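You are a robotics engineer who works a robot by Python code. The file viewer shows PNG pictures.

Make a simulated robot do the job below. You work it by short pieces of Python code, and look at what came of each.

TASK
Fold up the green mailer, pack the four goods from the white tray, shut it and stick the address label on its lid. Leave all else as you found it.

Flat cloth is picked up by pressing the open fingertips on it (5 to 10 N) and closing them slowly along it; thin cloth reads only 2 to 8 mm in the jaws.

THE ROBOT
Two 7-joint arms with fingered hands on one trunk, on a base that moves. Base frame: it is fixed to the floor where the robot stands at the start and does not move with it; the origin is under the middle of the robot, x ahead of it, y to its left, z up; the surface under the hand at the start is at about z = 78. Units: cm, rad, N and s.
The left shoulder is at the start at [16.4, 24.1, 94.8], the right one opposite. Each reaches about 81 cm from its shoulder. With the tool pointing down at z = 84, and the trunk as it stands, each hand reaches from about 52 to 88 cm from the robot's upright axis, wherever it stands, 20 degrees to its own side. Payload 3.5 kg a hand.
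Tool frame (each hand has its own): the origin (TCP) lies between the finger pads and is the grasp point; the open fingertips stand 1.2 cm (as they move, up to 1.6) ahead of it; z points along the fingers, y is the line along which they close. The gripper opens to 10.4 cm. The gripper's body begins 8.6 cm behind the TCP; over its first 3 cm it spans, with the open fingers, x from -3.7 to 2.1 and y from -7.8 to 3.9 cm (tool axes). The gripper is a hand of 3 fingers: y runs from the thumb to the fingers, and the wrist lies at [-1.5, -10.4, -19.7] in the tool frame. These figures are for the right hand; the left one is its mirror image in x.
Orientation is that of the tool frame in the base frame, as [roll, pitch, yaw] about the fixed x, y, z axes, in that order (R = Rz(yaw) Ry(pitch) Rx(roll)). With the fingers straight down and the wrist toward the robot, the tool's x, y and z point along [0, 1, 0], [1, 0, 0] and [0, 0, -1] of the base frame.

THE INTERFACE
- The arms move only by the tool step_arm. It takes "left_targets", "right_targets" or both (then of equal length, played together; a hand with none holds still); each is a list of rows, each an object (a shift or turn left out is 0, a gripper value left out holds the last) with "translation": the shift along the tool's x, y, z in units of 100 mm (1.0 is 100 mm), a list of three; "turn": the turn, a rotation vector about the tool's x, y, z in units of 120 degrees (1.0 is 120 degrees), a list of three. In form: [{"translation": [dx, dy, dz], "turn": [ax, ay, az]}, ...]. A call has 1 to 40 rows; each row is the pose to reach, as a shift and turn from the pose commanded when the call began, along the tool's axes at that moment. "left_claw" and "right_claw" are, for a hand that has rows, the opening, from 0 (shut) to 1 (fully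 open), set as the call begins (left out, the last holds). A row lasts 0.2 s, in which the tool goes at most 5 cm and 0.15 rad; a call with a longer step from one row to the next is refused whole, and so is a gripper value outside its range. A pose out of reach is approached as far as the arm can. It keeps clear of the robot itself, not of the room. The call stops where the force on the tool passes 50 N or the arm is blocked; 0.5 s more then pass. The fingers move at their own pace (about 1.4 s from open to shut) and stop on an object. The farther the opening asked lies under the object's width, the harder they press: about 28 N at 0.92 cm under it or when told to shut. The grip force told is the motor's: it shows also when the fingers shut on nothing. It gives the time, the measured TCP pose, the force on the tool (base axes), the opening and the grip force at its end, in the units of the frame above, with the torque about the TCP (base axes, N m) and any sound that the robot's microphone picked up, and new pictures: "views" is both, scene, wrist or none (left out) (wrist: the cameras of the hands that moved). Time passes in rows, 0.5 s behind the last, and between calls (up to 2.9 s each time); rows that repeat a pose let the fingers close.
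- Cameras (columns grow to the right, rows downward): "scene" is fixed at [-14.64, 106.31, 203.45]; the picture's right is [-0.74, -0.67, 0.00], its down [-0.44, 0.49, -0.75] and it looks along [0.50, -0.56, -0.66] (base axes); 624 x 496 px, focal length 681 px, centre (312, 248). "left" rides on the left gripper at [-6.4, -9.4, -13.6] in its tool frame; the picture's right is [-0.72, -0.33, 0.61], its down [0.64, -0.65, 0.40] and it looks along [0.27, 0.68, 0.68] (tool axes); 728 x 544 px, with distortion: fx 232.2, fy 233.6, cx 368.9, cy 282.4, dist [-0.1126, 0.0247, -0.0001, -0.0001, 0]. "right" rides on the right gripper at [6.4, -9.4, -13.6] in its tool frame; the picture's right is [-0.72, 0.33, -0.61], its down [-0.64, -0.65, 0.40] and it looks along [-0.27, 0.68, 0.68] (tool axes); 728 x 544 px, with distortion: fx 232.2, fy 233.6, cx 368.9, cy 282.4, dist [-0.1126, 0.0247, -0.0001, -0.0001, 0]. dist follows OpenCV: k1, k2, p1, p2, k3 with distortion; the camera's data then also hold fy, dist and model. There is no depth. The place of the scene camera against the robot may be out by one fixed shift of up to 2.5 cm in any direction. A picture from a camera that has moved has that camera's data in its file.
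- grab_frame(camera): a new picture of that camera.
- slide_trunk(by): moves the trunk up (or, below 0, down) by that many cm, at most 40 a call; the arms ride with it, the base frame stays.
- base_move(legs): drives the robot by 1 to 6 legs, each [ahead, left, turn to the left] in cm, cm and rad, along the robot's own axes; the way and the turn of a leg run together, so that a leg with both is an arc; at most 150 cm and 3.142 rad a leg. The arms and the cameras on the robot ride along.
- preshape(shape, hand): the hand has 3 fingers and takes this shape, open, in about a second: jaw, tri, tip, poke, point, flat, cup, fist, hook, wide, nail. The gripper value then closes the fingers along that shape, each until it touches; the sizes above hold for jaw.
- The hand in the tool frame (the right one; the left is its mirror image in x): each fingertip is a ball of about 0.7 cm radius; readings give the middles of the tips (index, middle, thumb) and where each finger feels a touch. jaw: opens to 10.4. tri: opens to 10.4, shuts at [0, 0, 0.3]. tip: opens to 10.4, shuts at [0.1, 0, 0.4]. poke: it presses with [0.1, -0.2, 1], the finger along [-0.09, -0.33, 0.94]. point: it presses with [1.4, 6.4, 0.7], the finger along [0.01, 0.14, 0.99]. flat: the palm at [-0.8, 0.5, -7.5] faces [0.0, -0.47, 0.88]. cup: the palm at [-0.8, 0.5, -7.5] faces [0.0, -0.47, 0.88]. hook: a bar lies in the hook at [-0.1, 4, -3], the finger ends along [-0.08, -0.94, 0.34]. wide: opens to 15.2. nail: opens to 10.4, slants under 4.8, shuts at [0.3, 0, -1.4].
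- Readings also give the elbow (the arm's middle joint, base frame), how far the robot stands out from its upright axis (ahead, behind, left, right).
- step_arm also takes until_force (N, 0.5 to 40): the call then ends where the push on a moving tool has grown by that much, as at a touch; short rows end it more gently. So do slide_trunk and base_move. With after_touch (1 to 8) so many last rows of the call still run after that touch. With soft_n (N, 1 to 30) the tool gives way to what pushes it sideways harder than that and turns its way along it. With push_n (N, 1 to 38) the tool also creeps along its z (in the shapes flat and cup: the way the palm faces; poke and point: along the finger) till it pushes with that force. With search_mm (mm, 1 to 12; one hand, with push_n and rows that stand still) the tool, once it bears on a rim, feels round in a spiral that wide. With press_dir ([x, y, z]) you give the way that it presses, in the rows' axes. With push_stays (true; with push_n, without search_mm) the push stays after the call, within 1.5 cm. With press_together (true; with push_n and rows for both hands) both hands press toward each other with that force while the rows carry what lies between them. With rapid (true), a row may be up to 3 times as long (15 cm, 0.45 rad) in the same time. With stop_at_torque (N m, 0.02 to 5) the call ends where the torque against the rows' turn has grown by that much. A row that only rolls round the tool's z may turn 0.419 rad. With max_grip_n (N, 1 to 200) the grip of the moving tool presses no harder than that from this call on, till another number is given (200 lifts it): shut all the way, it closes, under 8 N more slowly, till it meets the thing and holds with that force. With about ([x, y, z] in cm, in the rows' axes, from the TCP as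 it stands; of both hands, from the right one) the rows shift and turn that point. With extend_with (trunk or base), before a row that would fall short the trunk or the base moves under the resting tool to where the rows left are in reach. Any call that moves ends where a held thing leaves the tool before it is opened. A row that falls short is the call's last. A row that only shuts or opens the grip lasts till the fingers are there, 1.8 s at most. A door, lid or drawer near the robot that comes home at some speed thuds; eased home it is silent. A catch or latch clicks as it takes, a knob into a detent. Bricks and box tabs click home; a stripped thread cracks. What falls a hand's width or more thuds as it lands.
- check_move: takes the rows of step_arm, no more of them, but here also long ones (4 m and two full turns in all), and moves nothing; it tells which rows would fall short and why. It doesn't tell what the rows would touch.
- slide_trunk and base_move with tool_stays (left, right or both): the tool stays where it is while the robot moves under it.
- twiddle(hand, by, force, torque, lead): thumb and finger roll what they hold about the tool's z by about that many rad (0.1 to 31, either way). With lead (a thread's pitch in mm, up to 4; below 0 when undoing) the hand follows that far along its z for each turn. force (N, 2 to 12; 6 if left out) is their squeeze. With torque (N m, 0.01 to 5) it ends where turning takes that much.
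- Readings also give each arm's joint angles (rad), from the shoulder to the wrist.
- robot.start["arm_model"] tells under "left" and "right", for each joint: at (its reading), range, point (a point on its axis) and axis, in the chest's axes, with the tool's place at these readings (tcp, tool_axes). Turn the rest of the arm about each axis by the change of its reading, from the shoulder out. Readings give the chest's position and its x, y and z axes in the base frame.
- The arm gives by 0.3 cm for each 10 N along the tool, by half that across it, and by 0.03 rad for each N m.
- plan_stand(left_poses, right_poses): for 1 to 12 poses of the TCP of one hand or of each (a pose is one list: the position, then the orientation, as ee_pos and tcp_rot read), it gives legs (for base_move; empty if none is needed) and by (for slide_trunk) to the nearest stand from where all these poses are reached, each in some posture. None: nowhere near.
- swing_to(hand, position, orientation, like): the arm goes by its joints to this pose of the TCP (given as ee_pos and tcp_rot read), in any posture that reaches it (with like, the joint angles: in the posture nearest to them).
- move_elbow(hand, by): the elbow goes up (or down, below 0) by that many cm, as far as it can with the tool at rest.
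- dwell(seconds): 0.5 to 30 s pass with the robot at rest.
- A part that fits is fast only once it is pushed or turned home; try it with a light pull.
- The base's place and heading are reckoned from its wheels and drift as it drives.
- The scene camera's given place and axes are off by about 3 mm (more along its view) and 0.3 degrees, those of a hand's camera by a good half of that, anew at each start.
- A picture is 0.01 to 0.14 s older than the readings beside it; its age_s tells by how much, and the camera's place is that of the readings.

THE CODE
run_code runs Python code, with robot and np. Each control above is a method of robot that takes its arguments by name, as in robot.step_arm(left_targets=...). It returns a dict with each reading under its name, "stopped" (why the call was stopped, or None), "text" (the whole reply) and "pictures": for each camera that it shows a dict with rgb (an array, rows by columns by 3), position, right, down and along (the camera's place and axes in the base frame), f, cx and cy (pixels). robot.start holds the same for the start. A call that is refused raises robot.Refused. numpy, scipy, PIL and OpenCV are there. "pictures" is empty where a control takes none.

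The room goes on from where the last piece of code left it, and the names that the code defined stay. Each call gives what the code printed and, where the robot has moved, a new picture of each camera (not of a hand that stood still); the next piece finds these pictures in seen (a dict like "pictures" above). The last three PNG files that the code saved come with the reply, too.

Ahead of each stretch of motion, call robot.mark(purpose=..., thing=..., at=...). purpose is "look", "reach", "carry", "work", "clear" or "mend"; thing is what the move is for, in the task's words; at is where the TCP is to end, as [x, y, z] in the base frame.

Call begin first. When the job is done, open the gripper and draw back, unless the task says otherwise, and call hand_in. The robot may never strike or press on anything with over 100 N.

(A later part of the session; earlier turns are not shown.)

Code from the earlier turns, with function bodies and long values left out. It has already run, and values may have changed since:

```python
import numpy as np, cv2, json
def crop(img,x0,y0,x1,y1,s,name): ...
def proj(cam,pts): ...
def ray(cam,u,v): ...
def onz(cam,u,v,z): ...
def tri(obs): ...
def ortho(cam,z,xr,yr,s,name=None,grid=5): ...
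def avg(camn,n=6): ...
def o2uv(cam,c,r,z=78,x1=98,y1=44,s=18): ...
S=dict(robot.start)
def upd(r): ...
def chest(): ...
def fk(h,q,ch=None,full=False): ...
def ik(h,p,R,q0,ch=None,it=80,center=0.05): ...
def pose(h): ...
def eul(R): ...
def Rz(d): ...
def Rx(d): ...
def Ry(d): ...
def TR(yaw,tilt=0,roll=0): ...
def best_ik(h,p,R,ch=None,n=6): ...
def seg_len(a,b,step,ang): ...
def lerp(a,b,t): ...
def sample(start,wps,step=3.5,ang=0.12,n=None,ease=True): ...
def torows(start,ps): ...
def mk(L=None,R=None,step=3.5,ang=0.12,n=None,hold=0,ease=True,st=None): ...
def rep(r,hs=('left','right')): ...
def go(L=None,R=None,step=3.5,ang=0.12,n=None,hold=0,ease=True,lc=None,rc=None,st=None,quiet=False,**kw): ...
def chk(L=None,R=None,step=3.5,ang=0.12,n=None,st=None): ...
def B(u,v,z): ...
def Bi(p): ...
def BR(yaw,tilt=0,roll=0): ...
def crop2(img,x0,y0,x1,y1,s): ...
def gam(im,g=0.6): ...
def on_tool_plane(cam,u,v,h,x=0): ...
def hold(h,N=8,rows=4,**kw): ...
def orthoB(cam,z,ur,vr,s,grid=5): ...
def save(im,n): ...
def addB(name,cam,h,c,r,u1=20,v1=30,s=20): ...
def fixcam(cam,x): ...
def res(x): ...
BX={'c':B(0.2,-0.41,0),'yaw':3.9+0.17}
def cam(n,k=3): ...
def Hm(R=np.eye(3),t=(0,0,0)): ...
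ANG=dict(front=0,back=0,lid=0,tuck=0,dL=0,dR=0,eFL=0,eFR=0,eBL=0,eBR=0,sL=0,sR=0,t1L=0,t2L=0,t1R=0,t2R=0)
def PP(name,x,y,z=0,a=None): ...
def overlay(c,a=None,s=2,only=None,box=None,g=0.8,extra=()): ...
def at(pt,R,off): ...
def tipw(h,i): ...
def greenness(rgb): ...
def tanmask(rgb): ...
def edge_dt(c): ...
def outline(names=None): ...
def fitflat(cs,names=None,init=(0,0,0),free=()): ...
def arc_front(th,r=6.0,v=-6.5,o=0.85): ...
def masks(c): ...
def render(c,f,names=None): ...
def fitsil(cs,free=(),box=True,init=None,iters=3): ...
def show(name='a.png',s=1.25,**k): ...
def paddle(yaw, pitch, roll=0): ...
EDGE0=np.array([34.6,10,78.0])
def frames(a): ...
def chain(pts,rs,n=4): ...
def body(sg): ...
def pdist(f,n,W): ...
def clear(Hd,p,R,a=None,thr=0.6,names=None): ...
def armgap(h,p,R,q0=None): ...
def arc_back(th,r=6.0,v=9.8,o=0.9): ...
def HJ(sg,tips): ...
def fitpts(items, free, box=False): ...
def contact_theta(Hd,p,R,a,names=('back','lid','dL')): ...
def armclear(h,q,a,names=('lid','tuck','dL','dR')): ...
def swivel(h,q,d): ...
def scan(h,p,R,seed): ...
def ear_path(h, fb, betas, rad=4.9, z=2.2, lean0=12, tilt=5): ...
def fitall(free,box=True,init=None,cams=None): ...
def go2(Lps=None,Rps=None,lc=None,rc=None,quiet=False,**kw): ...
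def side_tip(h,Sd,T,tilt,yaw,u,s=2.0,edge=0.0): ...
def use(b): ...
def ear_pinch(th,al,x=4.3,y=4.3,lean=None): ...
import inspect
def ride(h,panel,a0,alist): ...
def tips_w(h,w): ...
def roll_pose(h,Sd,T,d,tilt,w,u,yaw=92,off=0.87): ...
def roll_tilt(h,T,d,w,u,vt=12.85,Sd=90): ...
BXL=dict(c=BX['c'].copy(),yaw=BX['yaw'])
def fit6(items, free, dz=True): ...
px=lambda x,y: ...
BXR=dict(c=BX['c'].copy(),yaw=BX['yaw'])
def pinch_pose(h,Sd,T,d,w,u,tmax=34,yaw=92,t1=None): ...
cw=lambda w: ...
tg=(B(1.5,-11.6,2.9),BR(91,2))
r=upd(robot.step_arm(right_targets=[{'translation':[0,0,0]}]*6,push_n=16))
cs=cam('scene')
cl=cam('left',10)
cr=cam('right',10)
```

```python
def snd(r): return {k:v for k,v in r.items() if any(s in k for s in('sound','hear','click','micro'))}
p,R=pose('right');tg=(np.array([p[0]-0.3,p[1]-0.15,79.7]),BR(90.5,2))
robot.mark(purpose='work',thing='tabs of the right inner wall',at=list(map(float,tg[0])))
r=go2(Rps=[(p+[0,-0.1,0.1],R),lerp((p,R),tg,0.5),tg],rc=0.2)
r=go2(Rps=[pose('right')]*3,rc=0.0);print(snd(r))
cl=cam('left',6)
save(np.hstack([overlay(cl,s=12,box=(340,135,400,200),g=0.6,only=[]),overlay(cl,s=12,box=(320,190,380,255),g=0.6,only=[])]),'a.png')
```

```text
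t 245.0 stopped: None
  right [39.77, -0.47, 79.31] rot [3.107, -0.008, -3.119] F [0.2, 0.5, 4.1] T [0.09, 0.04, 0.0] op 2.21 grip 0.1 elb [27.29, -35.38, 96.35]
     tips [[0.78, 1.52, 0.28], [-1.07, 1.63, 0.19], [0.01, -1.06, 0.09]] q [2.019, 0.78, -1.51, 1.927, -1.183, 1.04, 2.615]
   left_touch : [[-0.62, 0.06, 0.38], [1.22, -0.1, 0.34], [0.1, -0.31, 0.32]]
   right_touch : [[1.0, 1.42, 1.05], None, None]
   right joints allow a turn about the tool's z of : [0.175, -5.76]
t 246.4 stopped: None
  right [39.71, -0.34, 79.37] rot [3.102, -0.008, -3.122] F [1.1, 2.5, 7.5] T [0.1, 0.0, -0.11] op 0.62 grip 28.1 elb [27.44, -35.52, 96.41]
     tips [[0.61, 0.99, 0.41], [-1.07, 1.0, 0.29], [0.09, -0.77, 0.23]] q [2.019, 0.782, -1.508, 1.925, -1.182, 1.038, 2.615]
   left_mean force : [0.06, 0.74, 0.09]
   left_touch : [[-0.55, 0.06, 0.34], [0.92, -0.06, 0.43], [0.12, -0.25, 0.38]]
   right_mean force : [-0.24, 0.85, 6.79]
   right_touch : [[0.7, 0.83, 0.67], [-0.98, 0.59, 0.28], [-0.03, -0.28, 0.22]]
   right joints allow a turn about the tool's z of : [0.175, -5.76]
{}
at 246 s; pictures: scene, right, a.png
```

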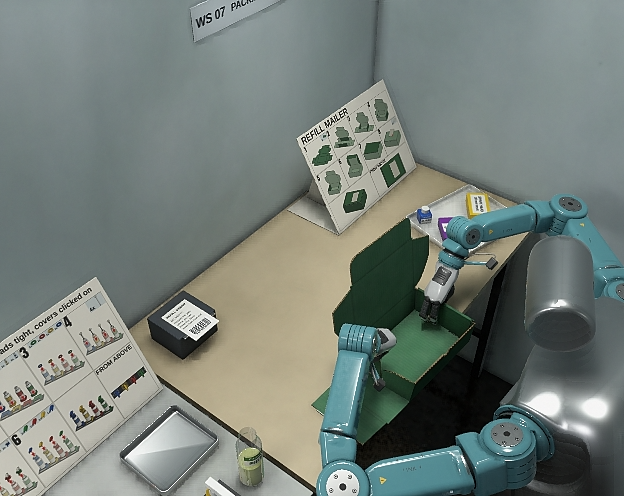

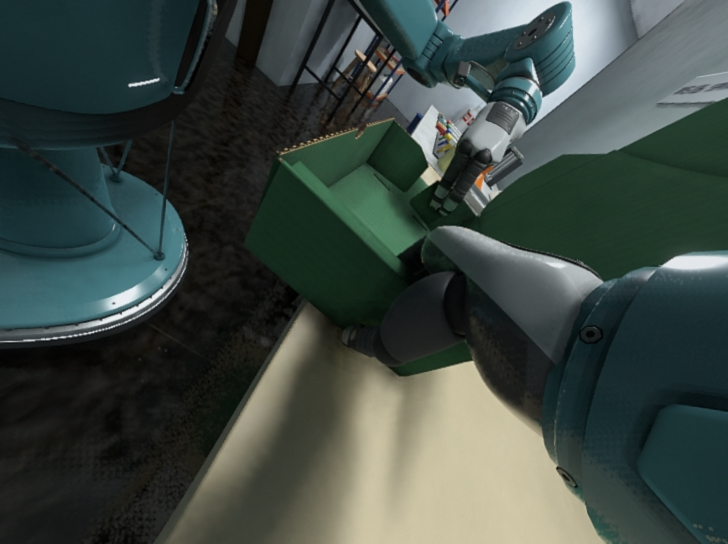

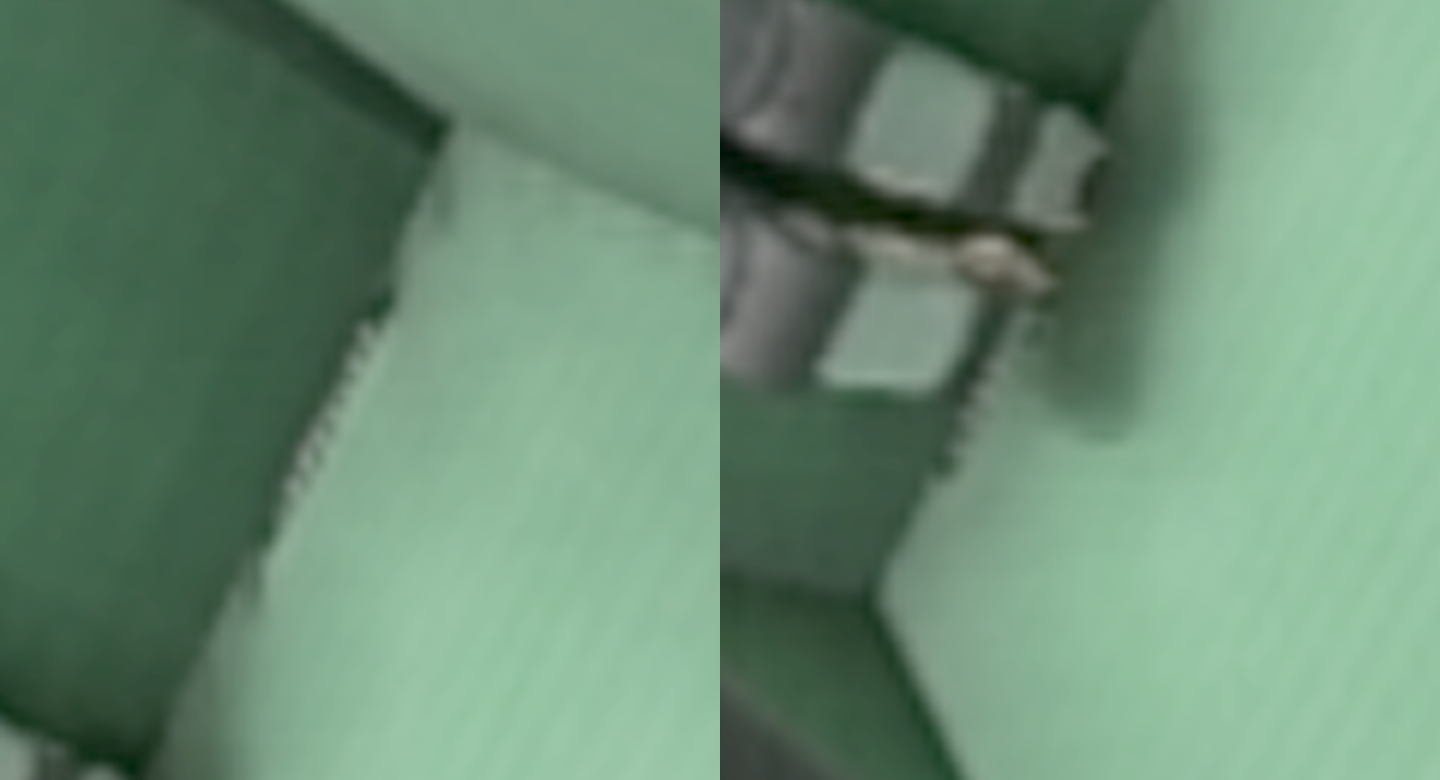

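```python
p,R=pose('right');wall_in=p+R@np.array([0,0.5,0.3])   # inner wall's mid-plane as felt
print(wall_in,Bi(wall_in))
vin=Bi(wall_in)[1];wq=3.3
R1=BR(90.3,0)
top=at(B(1.0,vin-0.1,7.4+0.3+0.7+0.7),R1,[-0.25,wq/2,0.37])
w1=(B(1.3,vin-0.5,5.0),R1);w2=(B(1.2,vin-0.6,9.2),R1)
robot.mark(purpose='reach',thing='top of the right inner wall',at=list(map(float,top[0])))
r=go(R=[w1,w2,top],rc=0.19,step=2.5)
cl=cam('left',6);cr=cam('right',6)
save(np.hstack([overlay(cl,s=6,box=(270,100,420,290),g=0.6,only=[]),overlay(cr,s=4.5,box=(200,150,480,404),g=0.6,only=[])[:1140]]),'a.png')
```

```text
[39.7   0.17 79.09] [  1.32 -10.9    0.86]
t 248.3 stopped: None
  right [39.05, -1.58, 87.34] rot [-3.129, -0.006, -3.125] F [0.2, -0.5, 0.0] T [0.01, 0.0, -0.01] op 1.93 grip 0.1 elb [26.96, -35.05, 100.55]
     tips [[0.62, 1.65, 0.36], [-1.11, 1.67, 0.41], [-0.03, -1.81, 0.33]] q [2.176, 0.763, -1.419, 1.881, -1.066, 1.223, 2.686]
   left_touch : [[-0.53, 0.02, 0.45], [0.95, -0.05, 0.41], [0.05, -0.34, 0.24]]
   right joints allow a turn about the tool's z of : [0.175, -5.76]
at 248 s; pictures: scene, right
```

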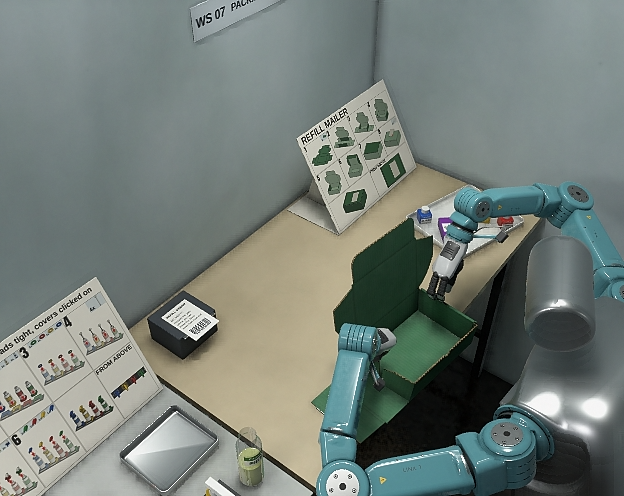

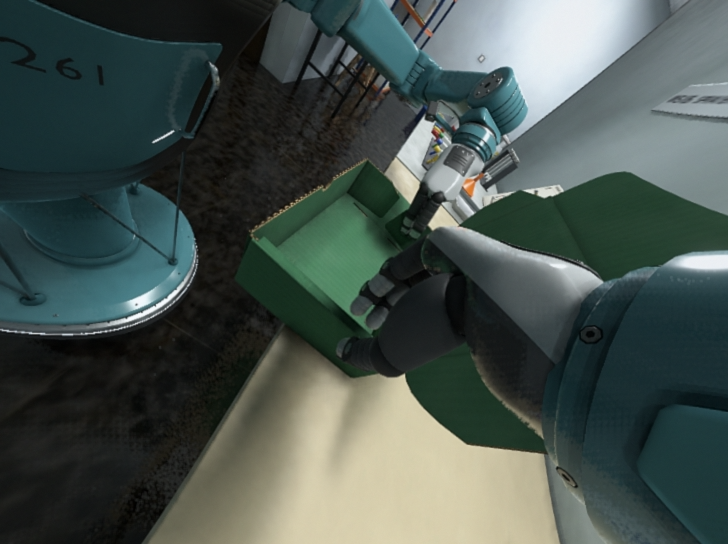

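```python
tp=[tipw('right',i) for i in range(2)]
ex=[t-[0,0,dz] for t in tp for dz in(0,t[2]-(78.3+7.55))]
save(np.hstack([overlay(cl,s=6,box=(230,100,420,290),g=0.6,only=[],extra=ex),overlay(cr,s=6,box=(225,200,415,390),g=0.6,only=[],extra=ex)]),'c.png')
```

```text
at 248 s; pictures: none, as the robot has not moved
```

```python
im=np.hstack([overlay(cl,s=5,box=(230,100,420,290),g=0.6,only=[],extra=ex),overlay(cr,s=5,box=(225,200,415,390),g=0.6,only=[],extra=ex)])
print(im.shape); save(im,'d.png')
```

```text
(950, 1900, 3)
at 248 s; pictures: d.png
```

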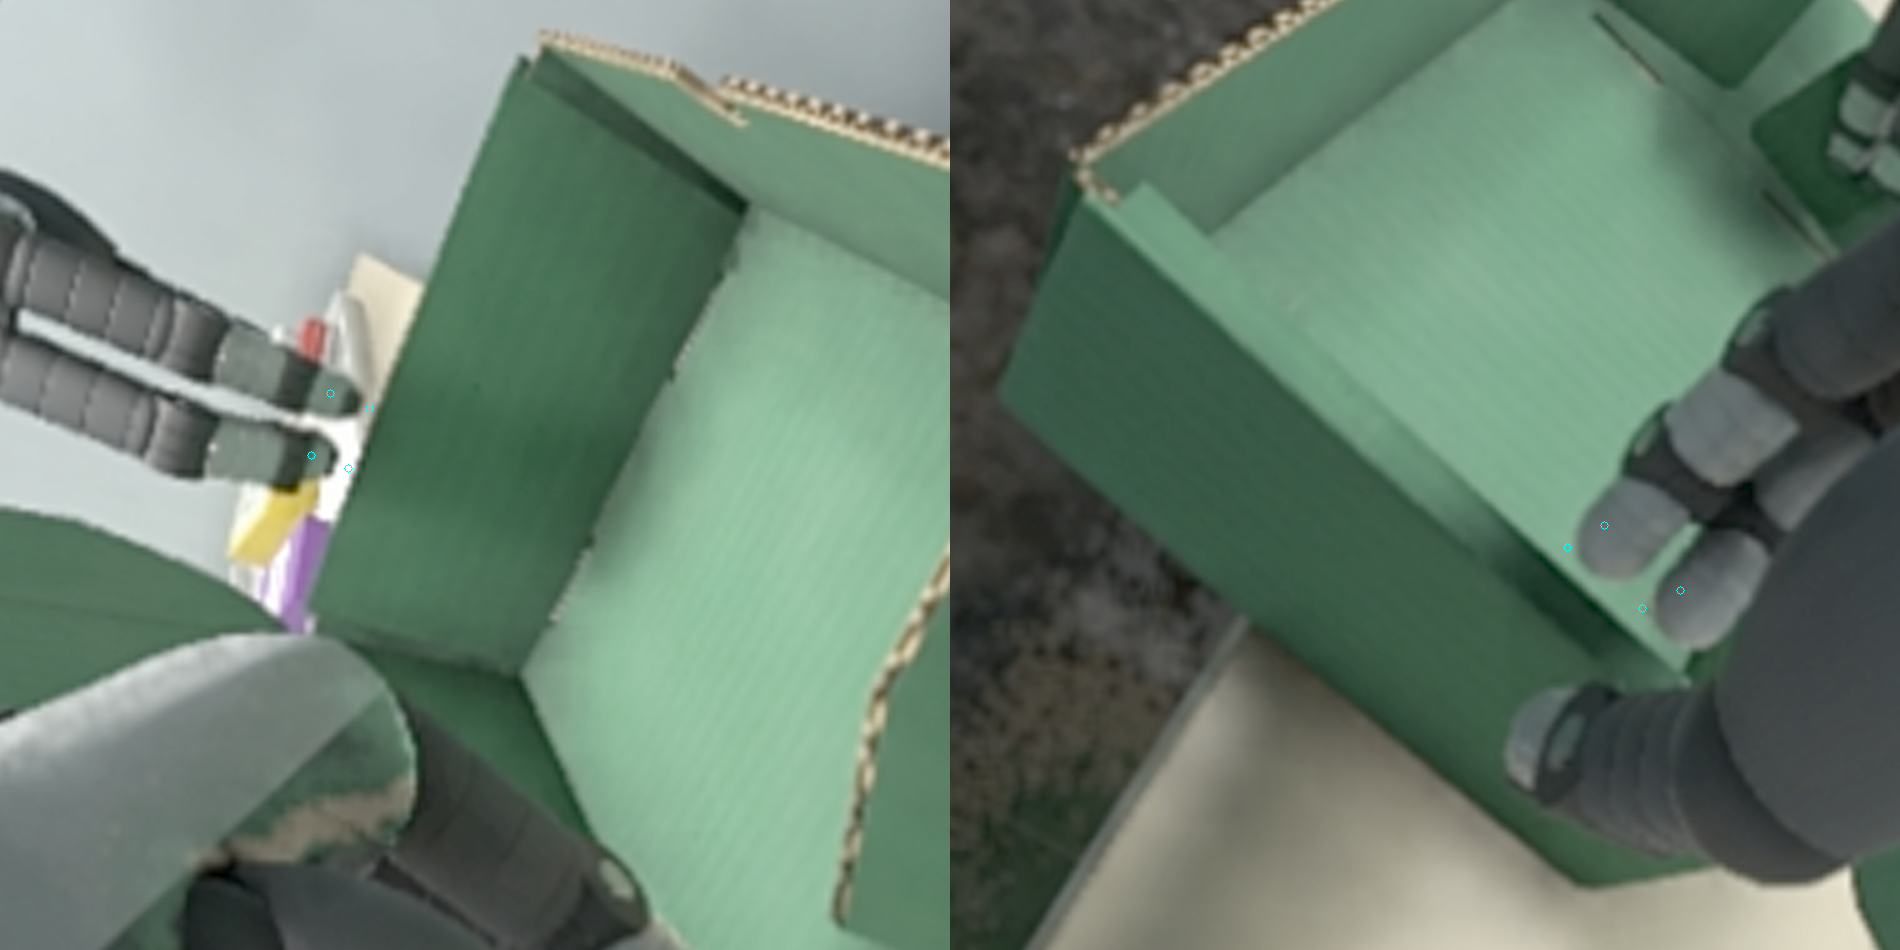

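```python
px=lambda x,y:(225+(x-950)/5,200+y/5)
it=[(cr,'sR',(-0.1,-8,-.12),px(998,395)),(cr,'sR',(-0.1,8,-.12),px(1590,890)),(cr,'sR',(7.4,-8,-.12),px(1083,198)),
(cr,'t2R',(-0.12,-7.6,-.12),px(1143,180)),(cr,'front',(7.25,11.7,-.1),px(1068,155)),(cr,'front',(7.25,-11.7,0),(366,160))]
ANG.update(sR=88,t1R=88,t2R=92,front=86);use(BXR)
s=fit6(it,['sR','front']);print(s.fun.round(1))
# strip inner edge: where the right camera's rays meet heights
for z in(85.5,85.7,85.9): print(z,[Bi(onz(cr,uv,z)).round(2) for uv in(px(1143,180),px(1560,565),px(1120,210))])
print([Bi(t).round(2) for t in tp])
pl=lambda x,y:(230+x/5,100+y/5)
for uv in(pl(385,400),pl(360,462)):
    o,d=cl['position'],ray(cl,uv) if not isinstance(ray(cl,uv),tuple) else ray(cl,uv)[1]
    t=(-0.3-o[1])/d[1];print('left cam top edge at y=-0.3',(o+d*t).round(2))
```

```text
{'sR': np.float64(88.6), 'front': np.float64(84.5)} [37.81 11.05 78.33] -2.8 rms 1.0
[ 0.3  0.4 -2.  -0.7  0.   0.1  0.5  0.6 -0.3  0.4  1.8 -2.   0.2]
Traceback (most recent call last):
  File "code100", line 7, in <module>
    for z in(85.5,85.7,85.9): print(z,[Bi(onz(cr,uv,z)).round(2) for uv in(px(1143,180),px(1560,565),px(1120,210))])
                                          ~~~^^^^^^^^^
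TypeError: onz() missing 1 required positional argument: 'z'
at 248 s; pictures: none, as the robot has not moved
```

```python
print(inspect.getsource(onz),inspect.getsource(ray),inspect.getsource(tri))
for z in(85.5,85.7,85.9): print(z,[onz(cr,*uv,z).round(2) for uv in(px(1143,180),px(1560,565),px(1120,210),px(1083,198),px(1500,578))])
print([t.round(2) for t in tp])
pl=lambda x,y:(230+x/5,100+y/5)
for uv in(pl(385,400),pl(360,462),pl(525,60)):
    o,d=cl['position'],ray(cl,*uv)
    t=(0.0-o[1])/d[1];print('left cam top edge at y=0',(o+d*t).round(2))
```

```text
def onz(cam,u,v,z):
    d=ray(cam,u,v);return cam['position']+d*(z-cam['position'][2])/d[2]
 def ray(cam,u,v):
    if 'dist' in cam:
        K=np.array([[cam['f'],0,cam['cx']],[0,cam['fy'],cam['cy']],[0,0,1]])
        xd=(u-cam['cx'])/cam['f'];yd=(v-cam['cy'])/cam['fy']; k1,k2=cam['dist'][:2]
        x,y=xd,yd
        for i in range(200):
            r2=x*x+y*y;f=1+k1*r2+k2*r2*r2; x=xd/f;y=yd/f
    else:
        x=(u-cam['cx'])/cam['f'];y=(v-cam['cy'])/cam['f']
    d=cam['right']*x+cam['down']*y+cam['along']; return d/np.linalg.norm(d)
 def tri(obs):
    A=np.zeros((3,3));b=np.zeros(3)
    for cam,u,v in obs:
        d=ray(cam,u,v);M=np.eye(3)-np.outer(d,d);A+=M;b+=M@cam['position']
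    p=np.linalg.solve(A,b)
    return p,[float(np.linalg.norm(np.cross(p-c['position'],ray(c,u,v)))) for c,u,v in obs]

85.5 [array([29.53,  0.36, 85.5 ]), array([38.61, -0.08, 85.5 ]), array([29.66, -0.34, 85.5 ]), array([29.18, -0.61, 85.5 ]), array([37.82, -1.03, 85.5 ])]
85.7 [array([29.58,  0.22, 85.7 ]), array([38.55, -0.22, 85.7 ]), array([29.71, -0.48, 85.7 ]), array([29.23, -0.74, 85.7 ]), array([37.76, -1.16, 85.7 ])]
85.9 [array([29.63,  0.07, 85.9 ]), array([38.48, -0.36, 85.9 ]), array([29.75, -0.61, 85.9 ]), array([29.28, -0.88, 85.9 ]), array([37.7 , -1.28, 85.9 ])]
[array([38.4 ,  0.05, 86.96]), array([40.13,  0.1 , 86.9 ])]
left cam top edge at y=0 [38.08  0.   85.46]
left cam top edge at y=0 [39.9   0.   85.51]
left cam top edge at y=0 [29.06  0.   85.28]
at 248 s; pictures: none, as the robot has not moved
```

```python
BXR=dict(c=BX['c'].copy(),yaw=BX['yaw'])
p,R=pose('right');R1=Rz(-3.2)@R
fm=(tp[0]+tp[1])/2;tg=at(np.array([fm[0]-0.3,-0.42,86.55]),R1,R.T@(fm-p))
robot.mark(purpose='work',thing='top of the right inner wall',at=list(map(float,tg[0]-[0,0,0.4])))
r=go2(Rps=[tg],quiet=True)
r=upd(robot.step_arm(right_targets=[{'translation':[0,0,0]}]*7,push_n=30));rep(r,['right']);print(snd(r))
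cl=cam('left',6);cr=cam('right',3)
save(np.hstack([overlay(cl,s=5,box=(230,100,420,290),g=0.6,only=[]),overlay(cr,s=5,box=(225,200,415,390),g=0.6,only=[])]),'e.png')
```

```text
t 250.9 stopped: None
  right [38.58, -1.89, 86.72] rot [3.125, 0.0, 3.093] F [-1.0, 0.0, 31.2] T [0.46, 0.13, 0.03] op 1.76 grip 0.0 elb [26.2, -36.24, 99.59]
     tips [[0.63, 1.48, 0.44], [-1.11, 1.67, 0.41], [-0.03, -1.81, 0.33]] q [2.161, 0.815, -1.426, 1.948, -1.105, 1.161, 2.752]
   left_mean force : [0.09, -0.38, -0.31]
   left_touch : [[-0.64, 0.07, 0.38], [1.13, 0.03, 0.39], [0.08, -0.31, 0.33]]
   right_mean force : [-0.27, 1.01, 23.74]
   right_touch : [[0.99, 1.47, 1.2], [-0.8, 1.48, 1.17], None]
   right joints allow a turn about the tool's z of : [0.175, -5.76]
   heard : click, click
{'heard': 'click, click'}
at 251 s; pictures: scene, right, e.png
```

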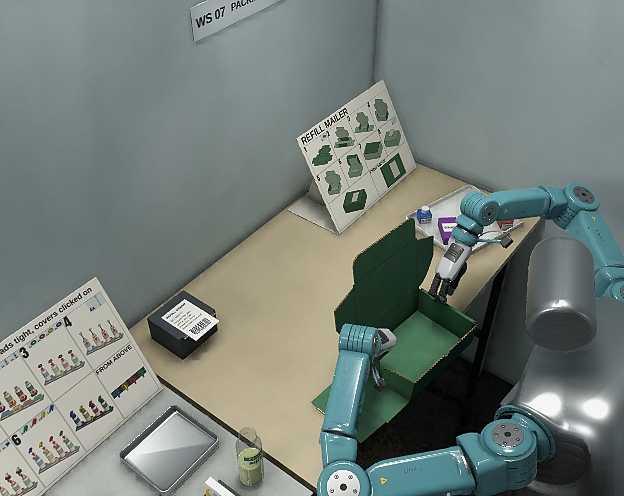

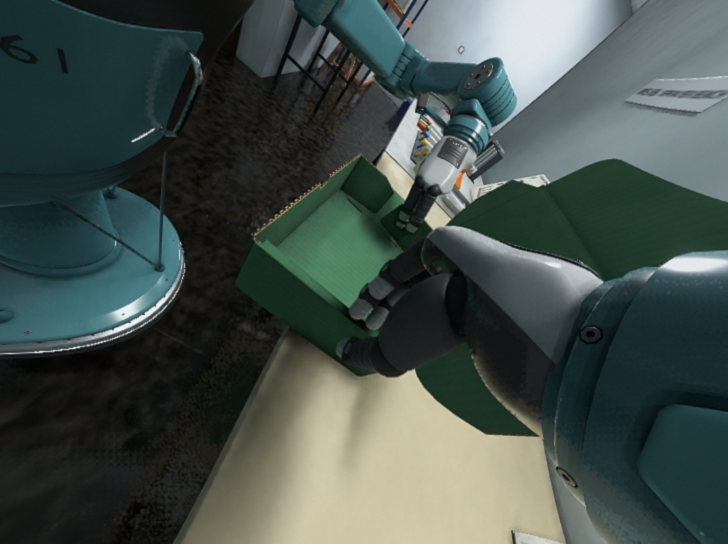

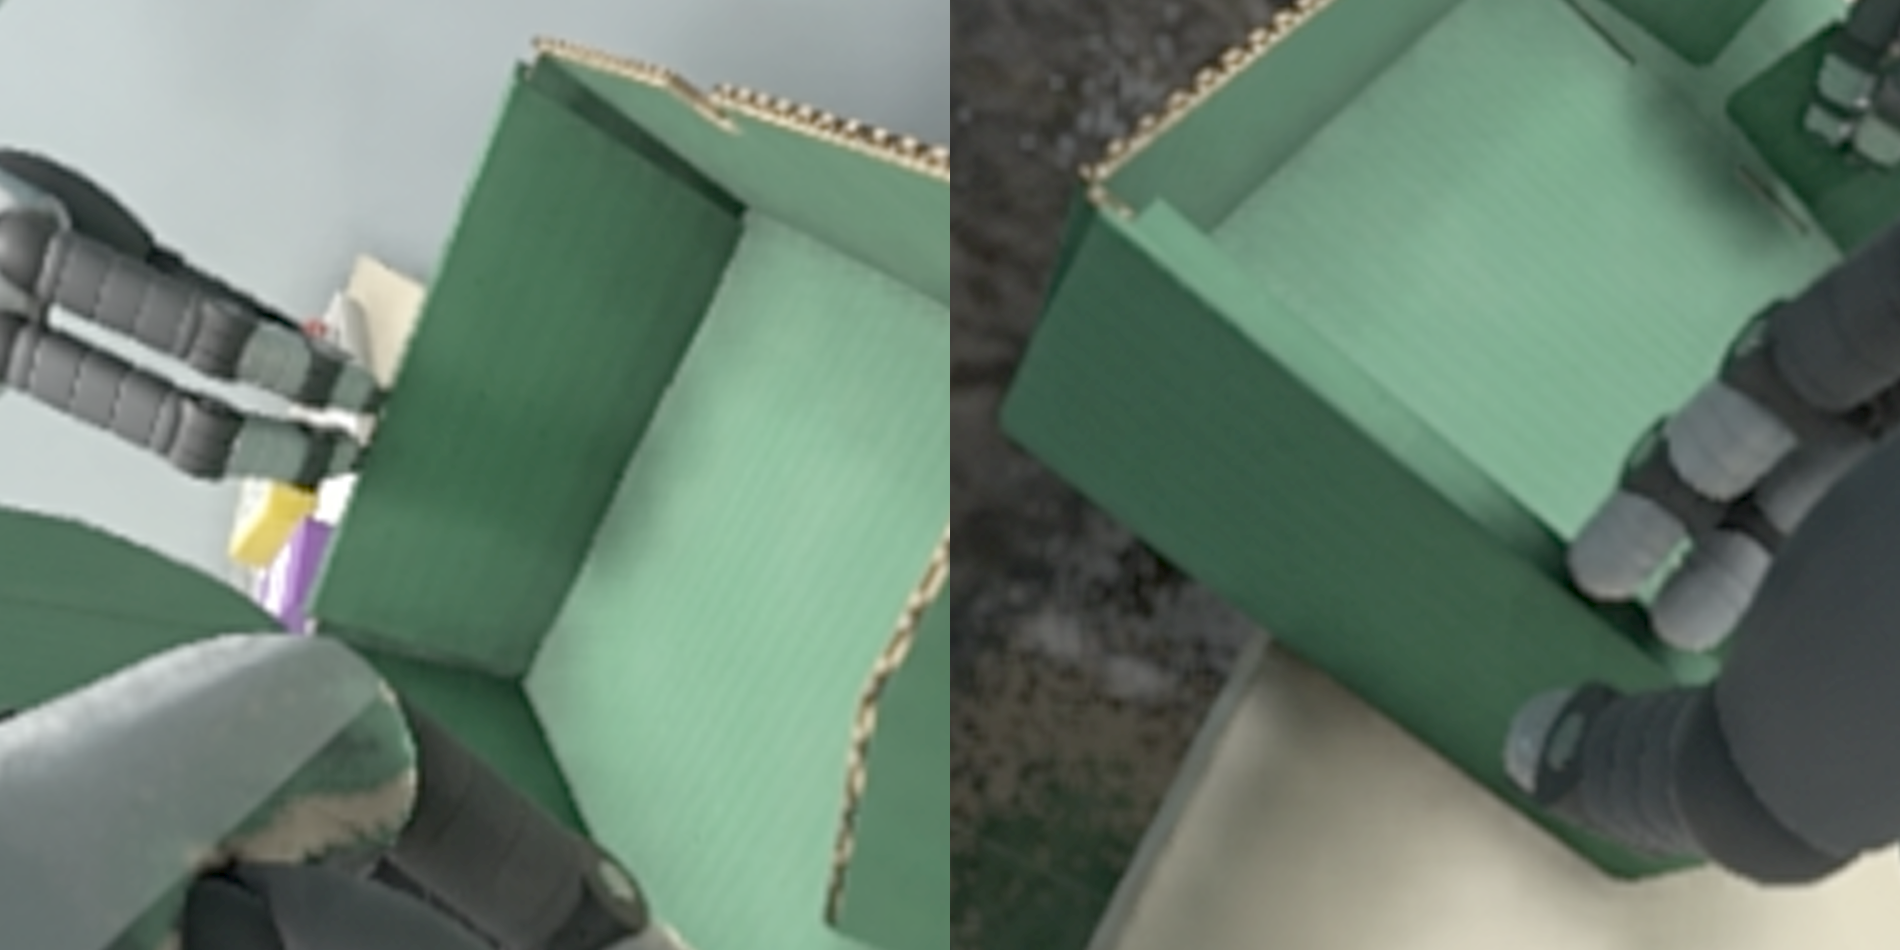

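```python
cs=cam('scene');use(BXL);ANG.update(sR=89,t1R=90,t2R=90,eBR=90,eFR=90,front=86,back=85)
fitall(['front','back','lid','tuck'],cams=[cl,cs]);BXL=dict(c=BX['c'].copy(),yaw=BX['yaw'])
def edge_u(v):
    n=Rz(4.1)[:,0];return -((B(0,v,0)-EDGE0)@n)/(Rz(BX['yaw'])[:,0]@n)
print([round(edge_u(v),1) for v in(-12,0,12,27)])
for uv in[(160,385),(312,494),(326,484),(128,328)]: print(uv,onz(cs,*uv,78).round(1),onz(cs,*uv,76).round(1))
save(np.hstack([overlay(cl,s=2,box=(200,60,660,544)),overlay(cs,s=4,box=(290,200,520,442))]),'a.png')
```

```text
box [37.32 11.06 78.35] -2.5 {'front': np.float64(88.2), 'back': np.float64(80.5), 'lid': np.float64(6.2), 'tuck': np.float64(-7.7)}
[np.float64(-1.4), np.float64(-2.8), np.float64(-4.2), np.float64(-5.9)]
(160, 385) [74.6 57.1 78. ] [76.1 56.3 76. ]
(312, 494) [31.3 53.8 78. ] [32.1 53.  76. ]
(326, 484) [30.7 50.4 78. ] [31.4 49.5 76. ]
(128, 328) [94.1 51.4 78. ] [95.8 50.6 76. ]
at 251 s; pictures: a.png
```

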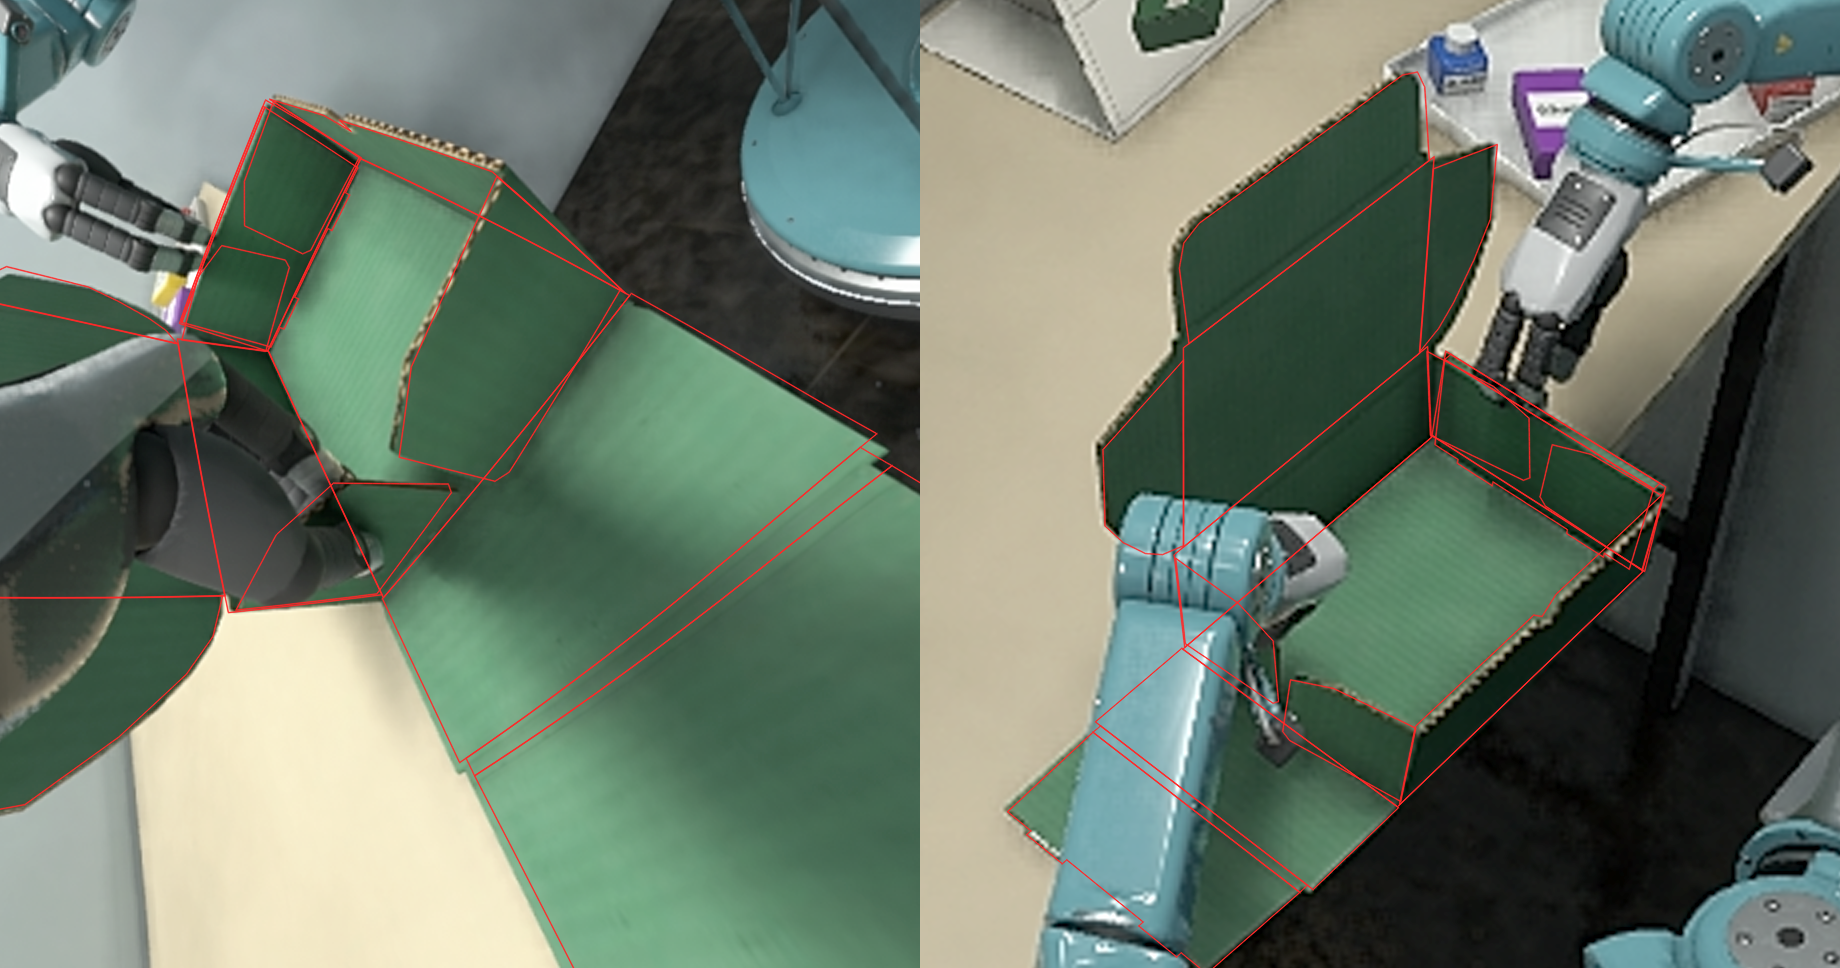

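```python
piv=(tipw('right',0)+tipw('right',1))/2;p,R=pose('left')
Lp=[(piv+Rz(a)@(p-piv),Rz(a)@R) for a in(0.8,2.4,4.0,5.6,6.4)]
robot.mark(purpose='work',thing='green mailer, turned so its left flap overhangs',at=list(map(float,Lp[-1][0])))
r=go2(Lps=Lp);print(r['right_wrist_force'],r['right_ee_pos'])
cl=cam('left');cs=cam('scene');cr=cam('right')
BX['c']=np.r_[(piv+Rz(6)@(BXL['c']-piv))[:2],78.35];BX['yaw']=BXL['yaw']+6
fitall(['front','back','lid'],cams=[cl,cs]);BXL=dict(c=BX['c'].copy(),yaw=BX['yaw'])
print([round(edge_u(v),1) for v in(-12,0,12,27)])
save(np.hstack([overlay(cl,s=2,box=(200,60,728,544)),overlay(cs,s=4,box=(290,215,520,457))]),'a.png')
```

```text
t 252.6 stopped: None
  left [39.02, 23.04, 82.51] rot [3.132, -0.336, 0.043] F [1.6, -0.4, 0.0] T [-0.03, 0.01, 0.0] op 0.04 grip 27.8 elb [21.28, 57.14, 92.67]
     tips [[-0.61, 0.4, 0.29], [1.04, 0.42, 0.43], [-0.01, -0.76, 0.34]] q [1.733, 1.07, -1.045, 2.267, 1.63, -1.157, -0.447]
   left_touch : [[-0.63, -0.03, 0.33], [1.07, 0.01, 0.36], [0.0, -0.33, 0.37]]
   right_touch : [[1.06, 1.69, 1.19], [-0.73, 1.75, 1.18], None]
   left joints allow a turn about the tool's z of : [3.142, -0.524]
[-3.0, 0.5, 29.2] [38.54, -1.89, 86.73]
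box [35.94 11.09 78.35] 3.9 {'front': np.float64(89.2), 'back': np.float64(80.0), 'lid': np.float64(6.8)}
[np.float64(-1.4), np.float64(-1.4), np.float64(-1.4), np.float64(-1.5)]
at 253 s; pictures: scene, left, a.png
```

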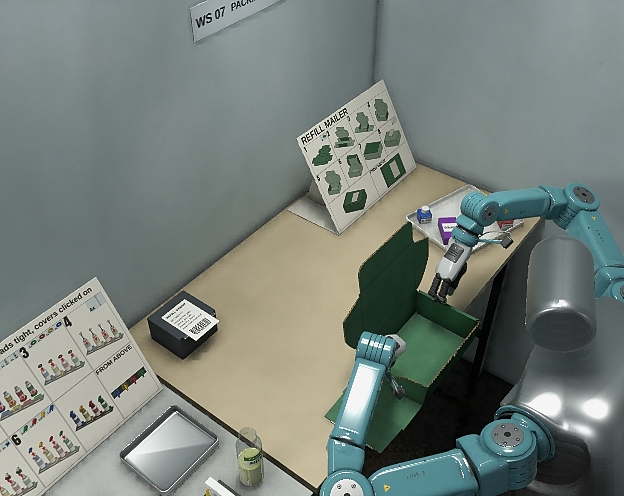

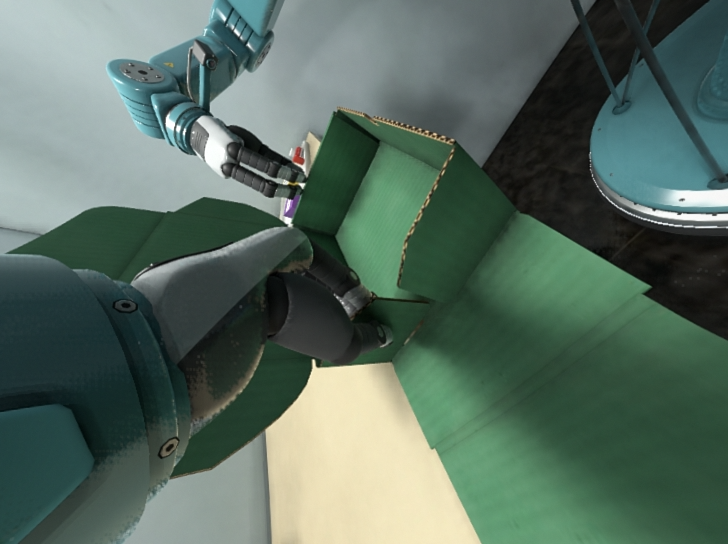

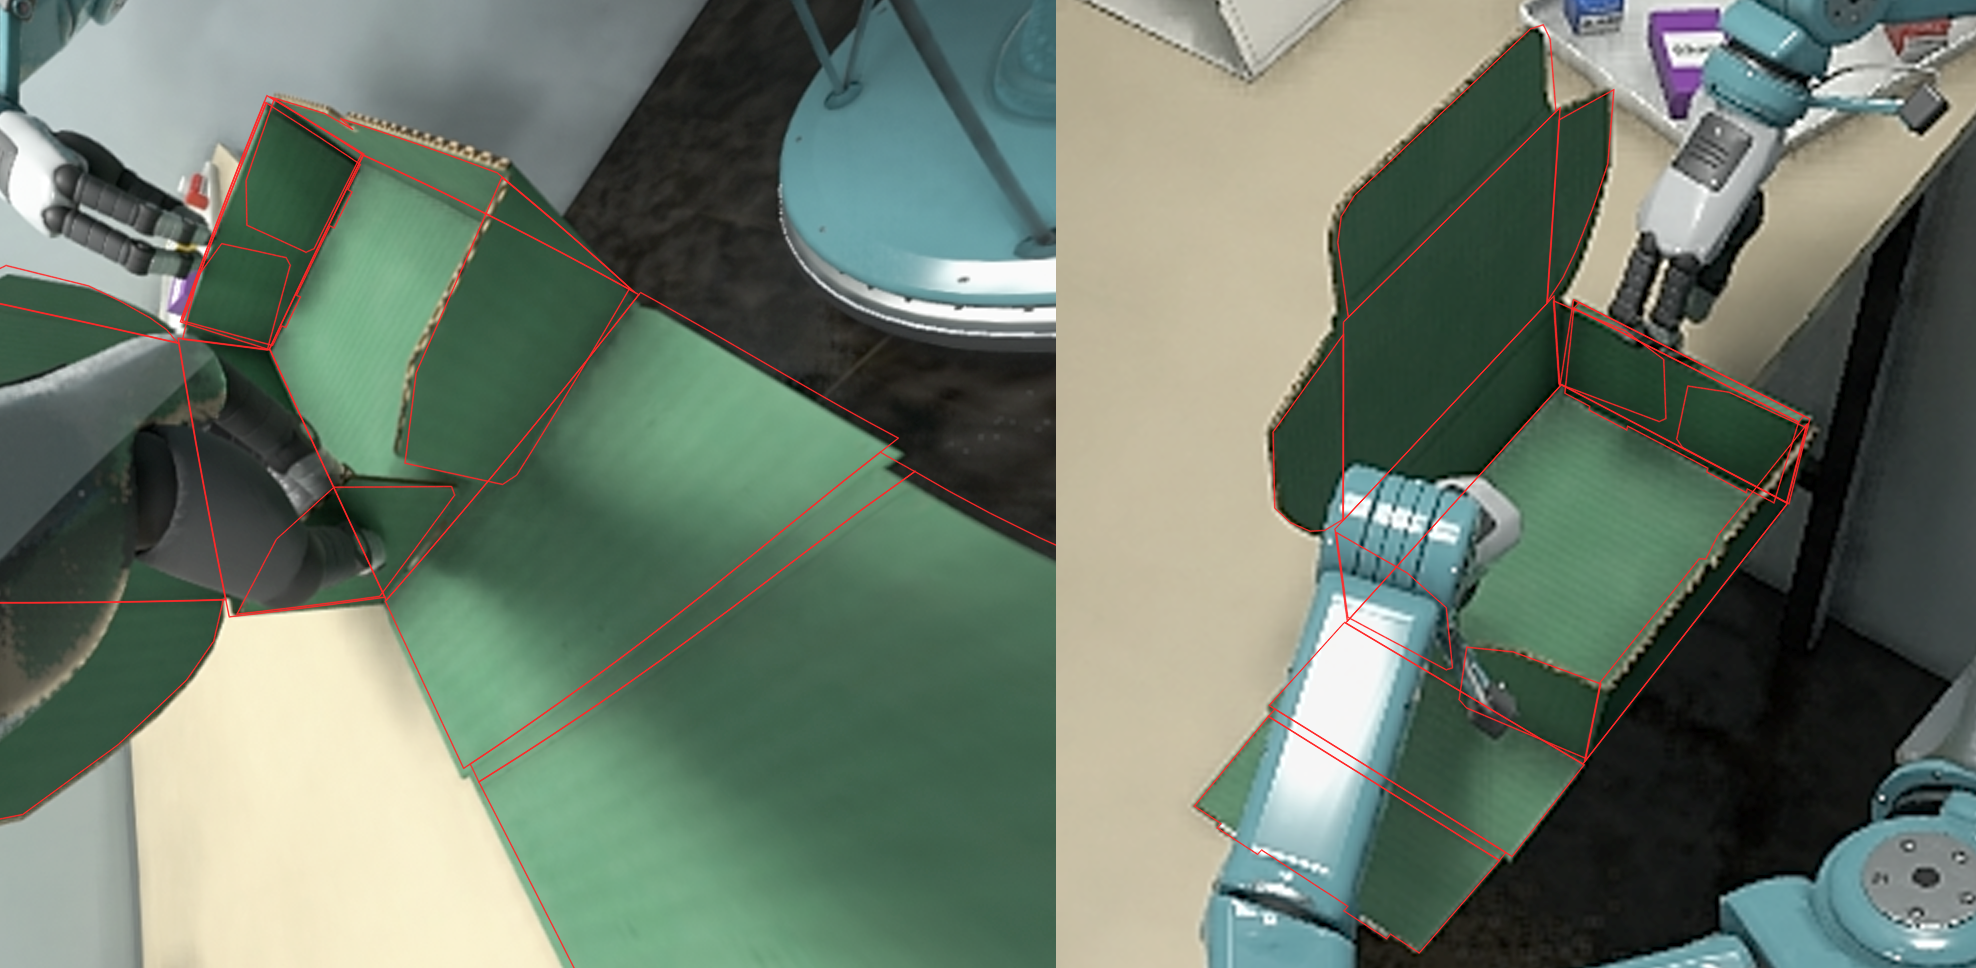

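```python
ANG.update(eBL=82,eFL=80,back=84,lid=2)
p,R=pose('left');up=(p+np.array([-0.5,0.5,5.5]),R)
hk0,_=side_tip('left',0,0,30,86,-4.4,edge=1.6)
over=(hk0[0]+np.array([0,0,7.0]),hk0[1]);mid=lerp(up,over,0.45);mid=(np.r_[mid[0][:2],88.5],mid[1])
HK=[side_tip('left',Sd,T,30,86,u,edge=e) for Sd,T,u,e in[(0,0,-4.4,0.35),(8,2,-4.4,0.3),(18,4,-4.2,0.25),(28,6,-3.4,0.2),(38,8,-2.2,0.1),(46,8,-1.0,0.1)]]
Ho=HJ(-1,tips_w('left',11.7));q=S['left_joint angles']
path=sample(pose('left'),[up,mid,over,hk0],n=14,ease=False)
for p_,R_ in path:
    print(Bi(p_).round(1),clear(Ho,p_,R_,thr=1.0),armgap('left',p_,R_,q));q=ik('left',p_,R_,q,center=0,it=40)[0]
for (p_,R_),a in HK:
    print(Bi(p_).round(1),clear(Ho,p_,R_,a,thr=1.0),armgap('left',p_,R_,q));q=ik('left',p_,R_,q,center=0,it=40)[0]
print(q.round(2))
chk(L=[up,mid,over,hk0]+[h[0] for h in HK]);
```

```text
[ 3.7 12.   6.9] {} ik 0.0 el [22. 57. 94.] wr [ 33.  34. 104.] bottle 14.7
[ 3.4 12.2  9.6] {} ik 0.0 el [22. 57. 95.] wr [ 33.  34. 107.] bottle 15.0
[ 2.5 14.7  9.8] {} ik 0.0 el [19. 59. 95.] wr [ 32.  37. 107.] bottle 16.3
[ 1.5 17.2  9.9] {} ik 0.0 el [15. 60. 95.] wr [ 32.  41. 106.] bottle 17.0
[ 0.5 19.7 10. ] {} ik 0.0 el [11. 61. 95.] wr [ 31.  45. 106.] bottle 16.7
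[-0.5 22.2 10. ] {} ik 0.0 el [ 8. 62. 96.] wr [ 31.  48. 105.] bottle 15.2
[-1.3 24.4  8.5] {} ik 0.0 el [ 5. 62. 97.] wr [ 30.  51. 103.] bottle 12.9
[-2.2 26.5  7. ] {} ik 0.0 el [ 3. 62. 98.] wr [ 30.  54. 100.] bottle 11.0
[-3.  28.6  5.6] {} ik 0.0 el [ 2. 62. 99.] wr [29. 57. 98.] bottle 9.8
[-3.8 30.8  4.1] {} ik 0.0 el [ 1. 62. 99.] wr [28. 60. 96.] bottle 9.4
[-4.7 32.9  2.6] {} ik 0.0 el [ 0. 62. 99.] wr [28. 62. 93.] bottle 9.5
[-5.  33.8  0.4] {} ik 0.0 el [ 1. 62. 99.] wr [27. 63. 91.] bottle 9.1
[-5.  33.8 -2.3] {'index/t2L': 0.3, 'middle/t2L': 0.4} ik 0.0 el [ 1. 62. 98.] wr [27. 63. 88.] bottle 8.6
[-5.  33.8 -5. ] {'index/t2L': 0.9} ik 0.0 el [ 2. 62. 97.] wr [27. 63. 85.] bottle 8.5
[-5.  32.6 -5. ] {'index/t2L': -0.3, 'middle/t2L': -0.2} ik 0.0 el [ 2. 62. 97.] wr [28. 62. 85.] bottle 8.1
[-5.  32.3 -2.5] {'index/t2L': -0.3, 'middle/t2L': -0.2} ik 0.0 el [ 2. 62. 98.] wr [28. 62. 88.] bottle 8.1
[-4.8 31.6  0.3] {'index/t2L': -0.3, 'middle/t2L': -0.2} ik 0.0 el [ 1. 62. 98.] wr [28. 61. 91.] bottle 8.3
[-4.  30.3  3. ] {'index/t2L': -0.3, 'middle/t2L': -0.2} ik 0.0 el [ 1. 62. 98.] wr [29. 60. 93.] bottle 8.3
[-2.8 28.4  5.3] {'index/t2L': -0.3, 'middle/t2L': -0.1} ik 0.0 el [ 2. 62. 98.] wr [30. 58. 96.] bottle 7.8
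[-1.6 26.9  6.8] {'index/t2L': -0.2, 'middle/t2L': -0.1} ik 0.0 el [ 4. 62. 97.] wr [31. 57. 97.] bottle 7.3
[ 1.5   1.71 -1.08  1.98  2.77 -1.17 -1.41]
every row is in reach
left fingertips at the last pose, as now bent (base frame): [[32.1, 37.2, 85.1], [33.4, 37.3, 85.0], [32.5, 38.3, 84.5]]
at 253 s; pictures: scene
```

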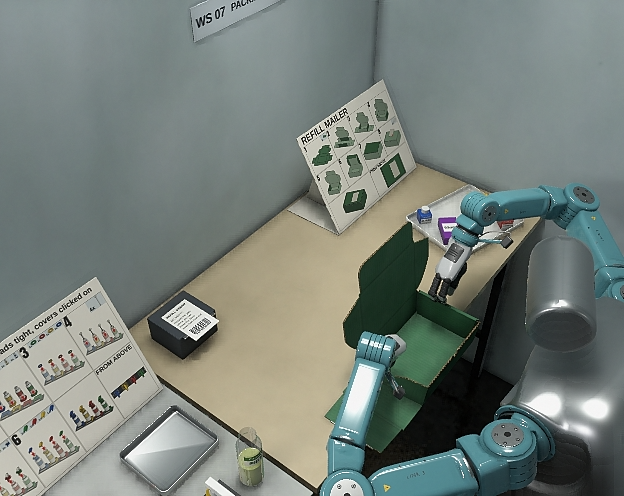

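```python
hk0,_=side_tip('left',0,0,30,86,-4.4,edge=2.1);over=(hk0[0]+np.array([0,0,7.0]),hk0[1])
robot.mark(purpose='reach',thing='left side wall of the green mailer',at=list(map(float,hk0[0])))
ps=[(pose('left')[0]+[0,0,0.1],pose('left')[1])]+sample(pose('left'),[up,mid,over,hk0],n=15)
r=go2(Lps=ps,lc=1.0)
cl=cam('left');cs=cam('scene')
fitall(['front','back','lid','eBL','eFL'],cams=[cl,cs]);BXL=dict(c=BX['c'].copy(),yaw=BX['yaw'])
save(np.hstack([overlay(cl,s=2,box=(200,60,728,544)),overlay(cs,s=4,box=(290,215,520,457))]),'a.png')
```

```text
t 262.2 stopped: None
  left [28.92, 44.97, 73.31] rot [2.62, -0.003, 0.142] F [-0.7, -0.1, 0.9] T [-0.02, -0.02, 0.0] op 9.99 grip 0.0 elb [2.78, 61.93, 97.26]
     tips [[-0.62, 5.78, 0.27], [1.15, 5.92, 0.42], [0.0, -5.88, 0.19]] q [1.401, 1.756, -1.438, 1.789, 2.848, -1.241, -1.93]
   right_touch : [[0.38, 1.8, 1.13], [-0.68, 1.49, 1.09], None]
   left joints allow a turn about the tool's z of : [1.92, -1.92]
box [35.54 11.24 78.35] 6.1 {'front': np.float64(84.8), 'back': np.float64(84.0), 'lid': np.float64(0.8), 'eBL': np.float64(82.0), 'eFL': np.float64(70.0)}
at 262 s; pictures: scene, left, a.png
```

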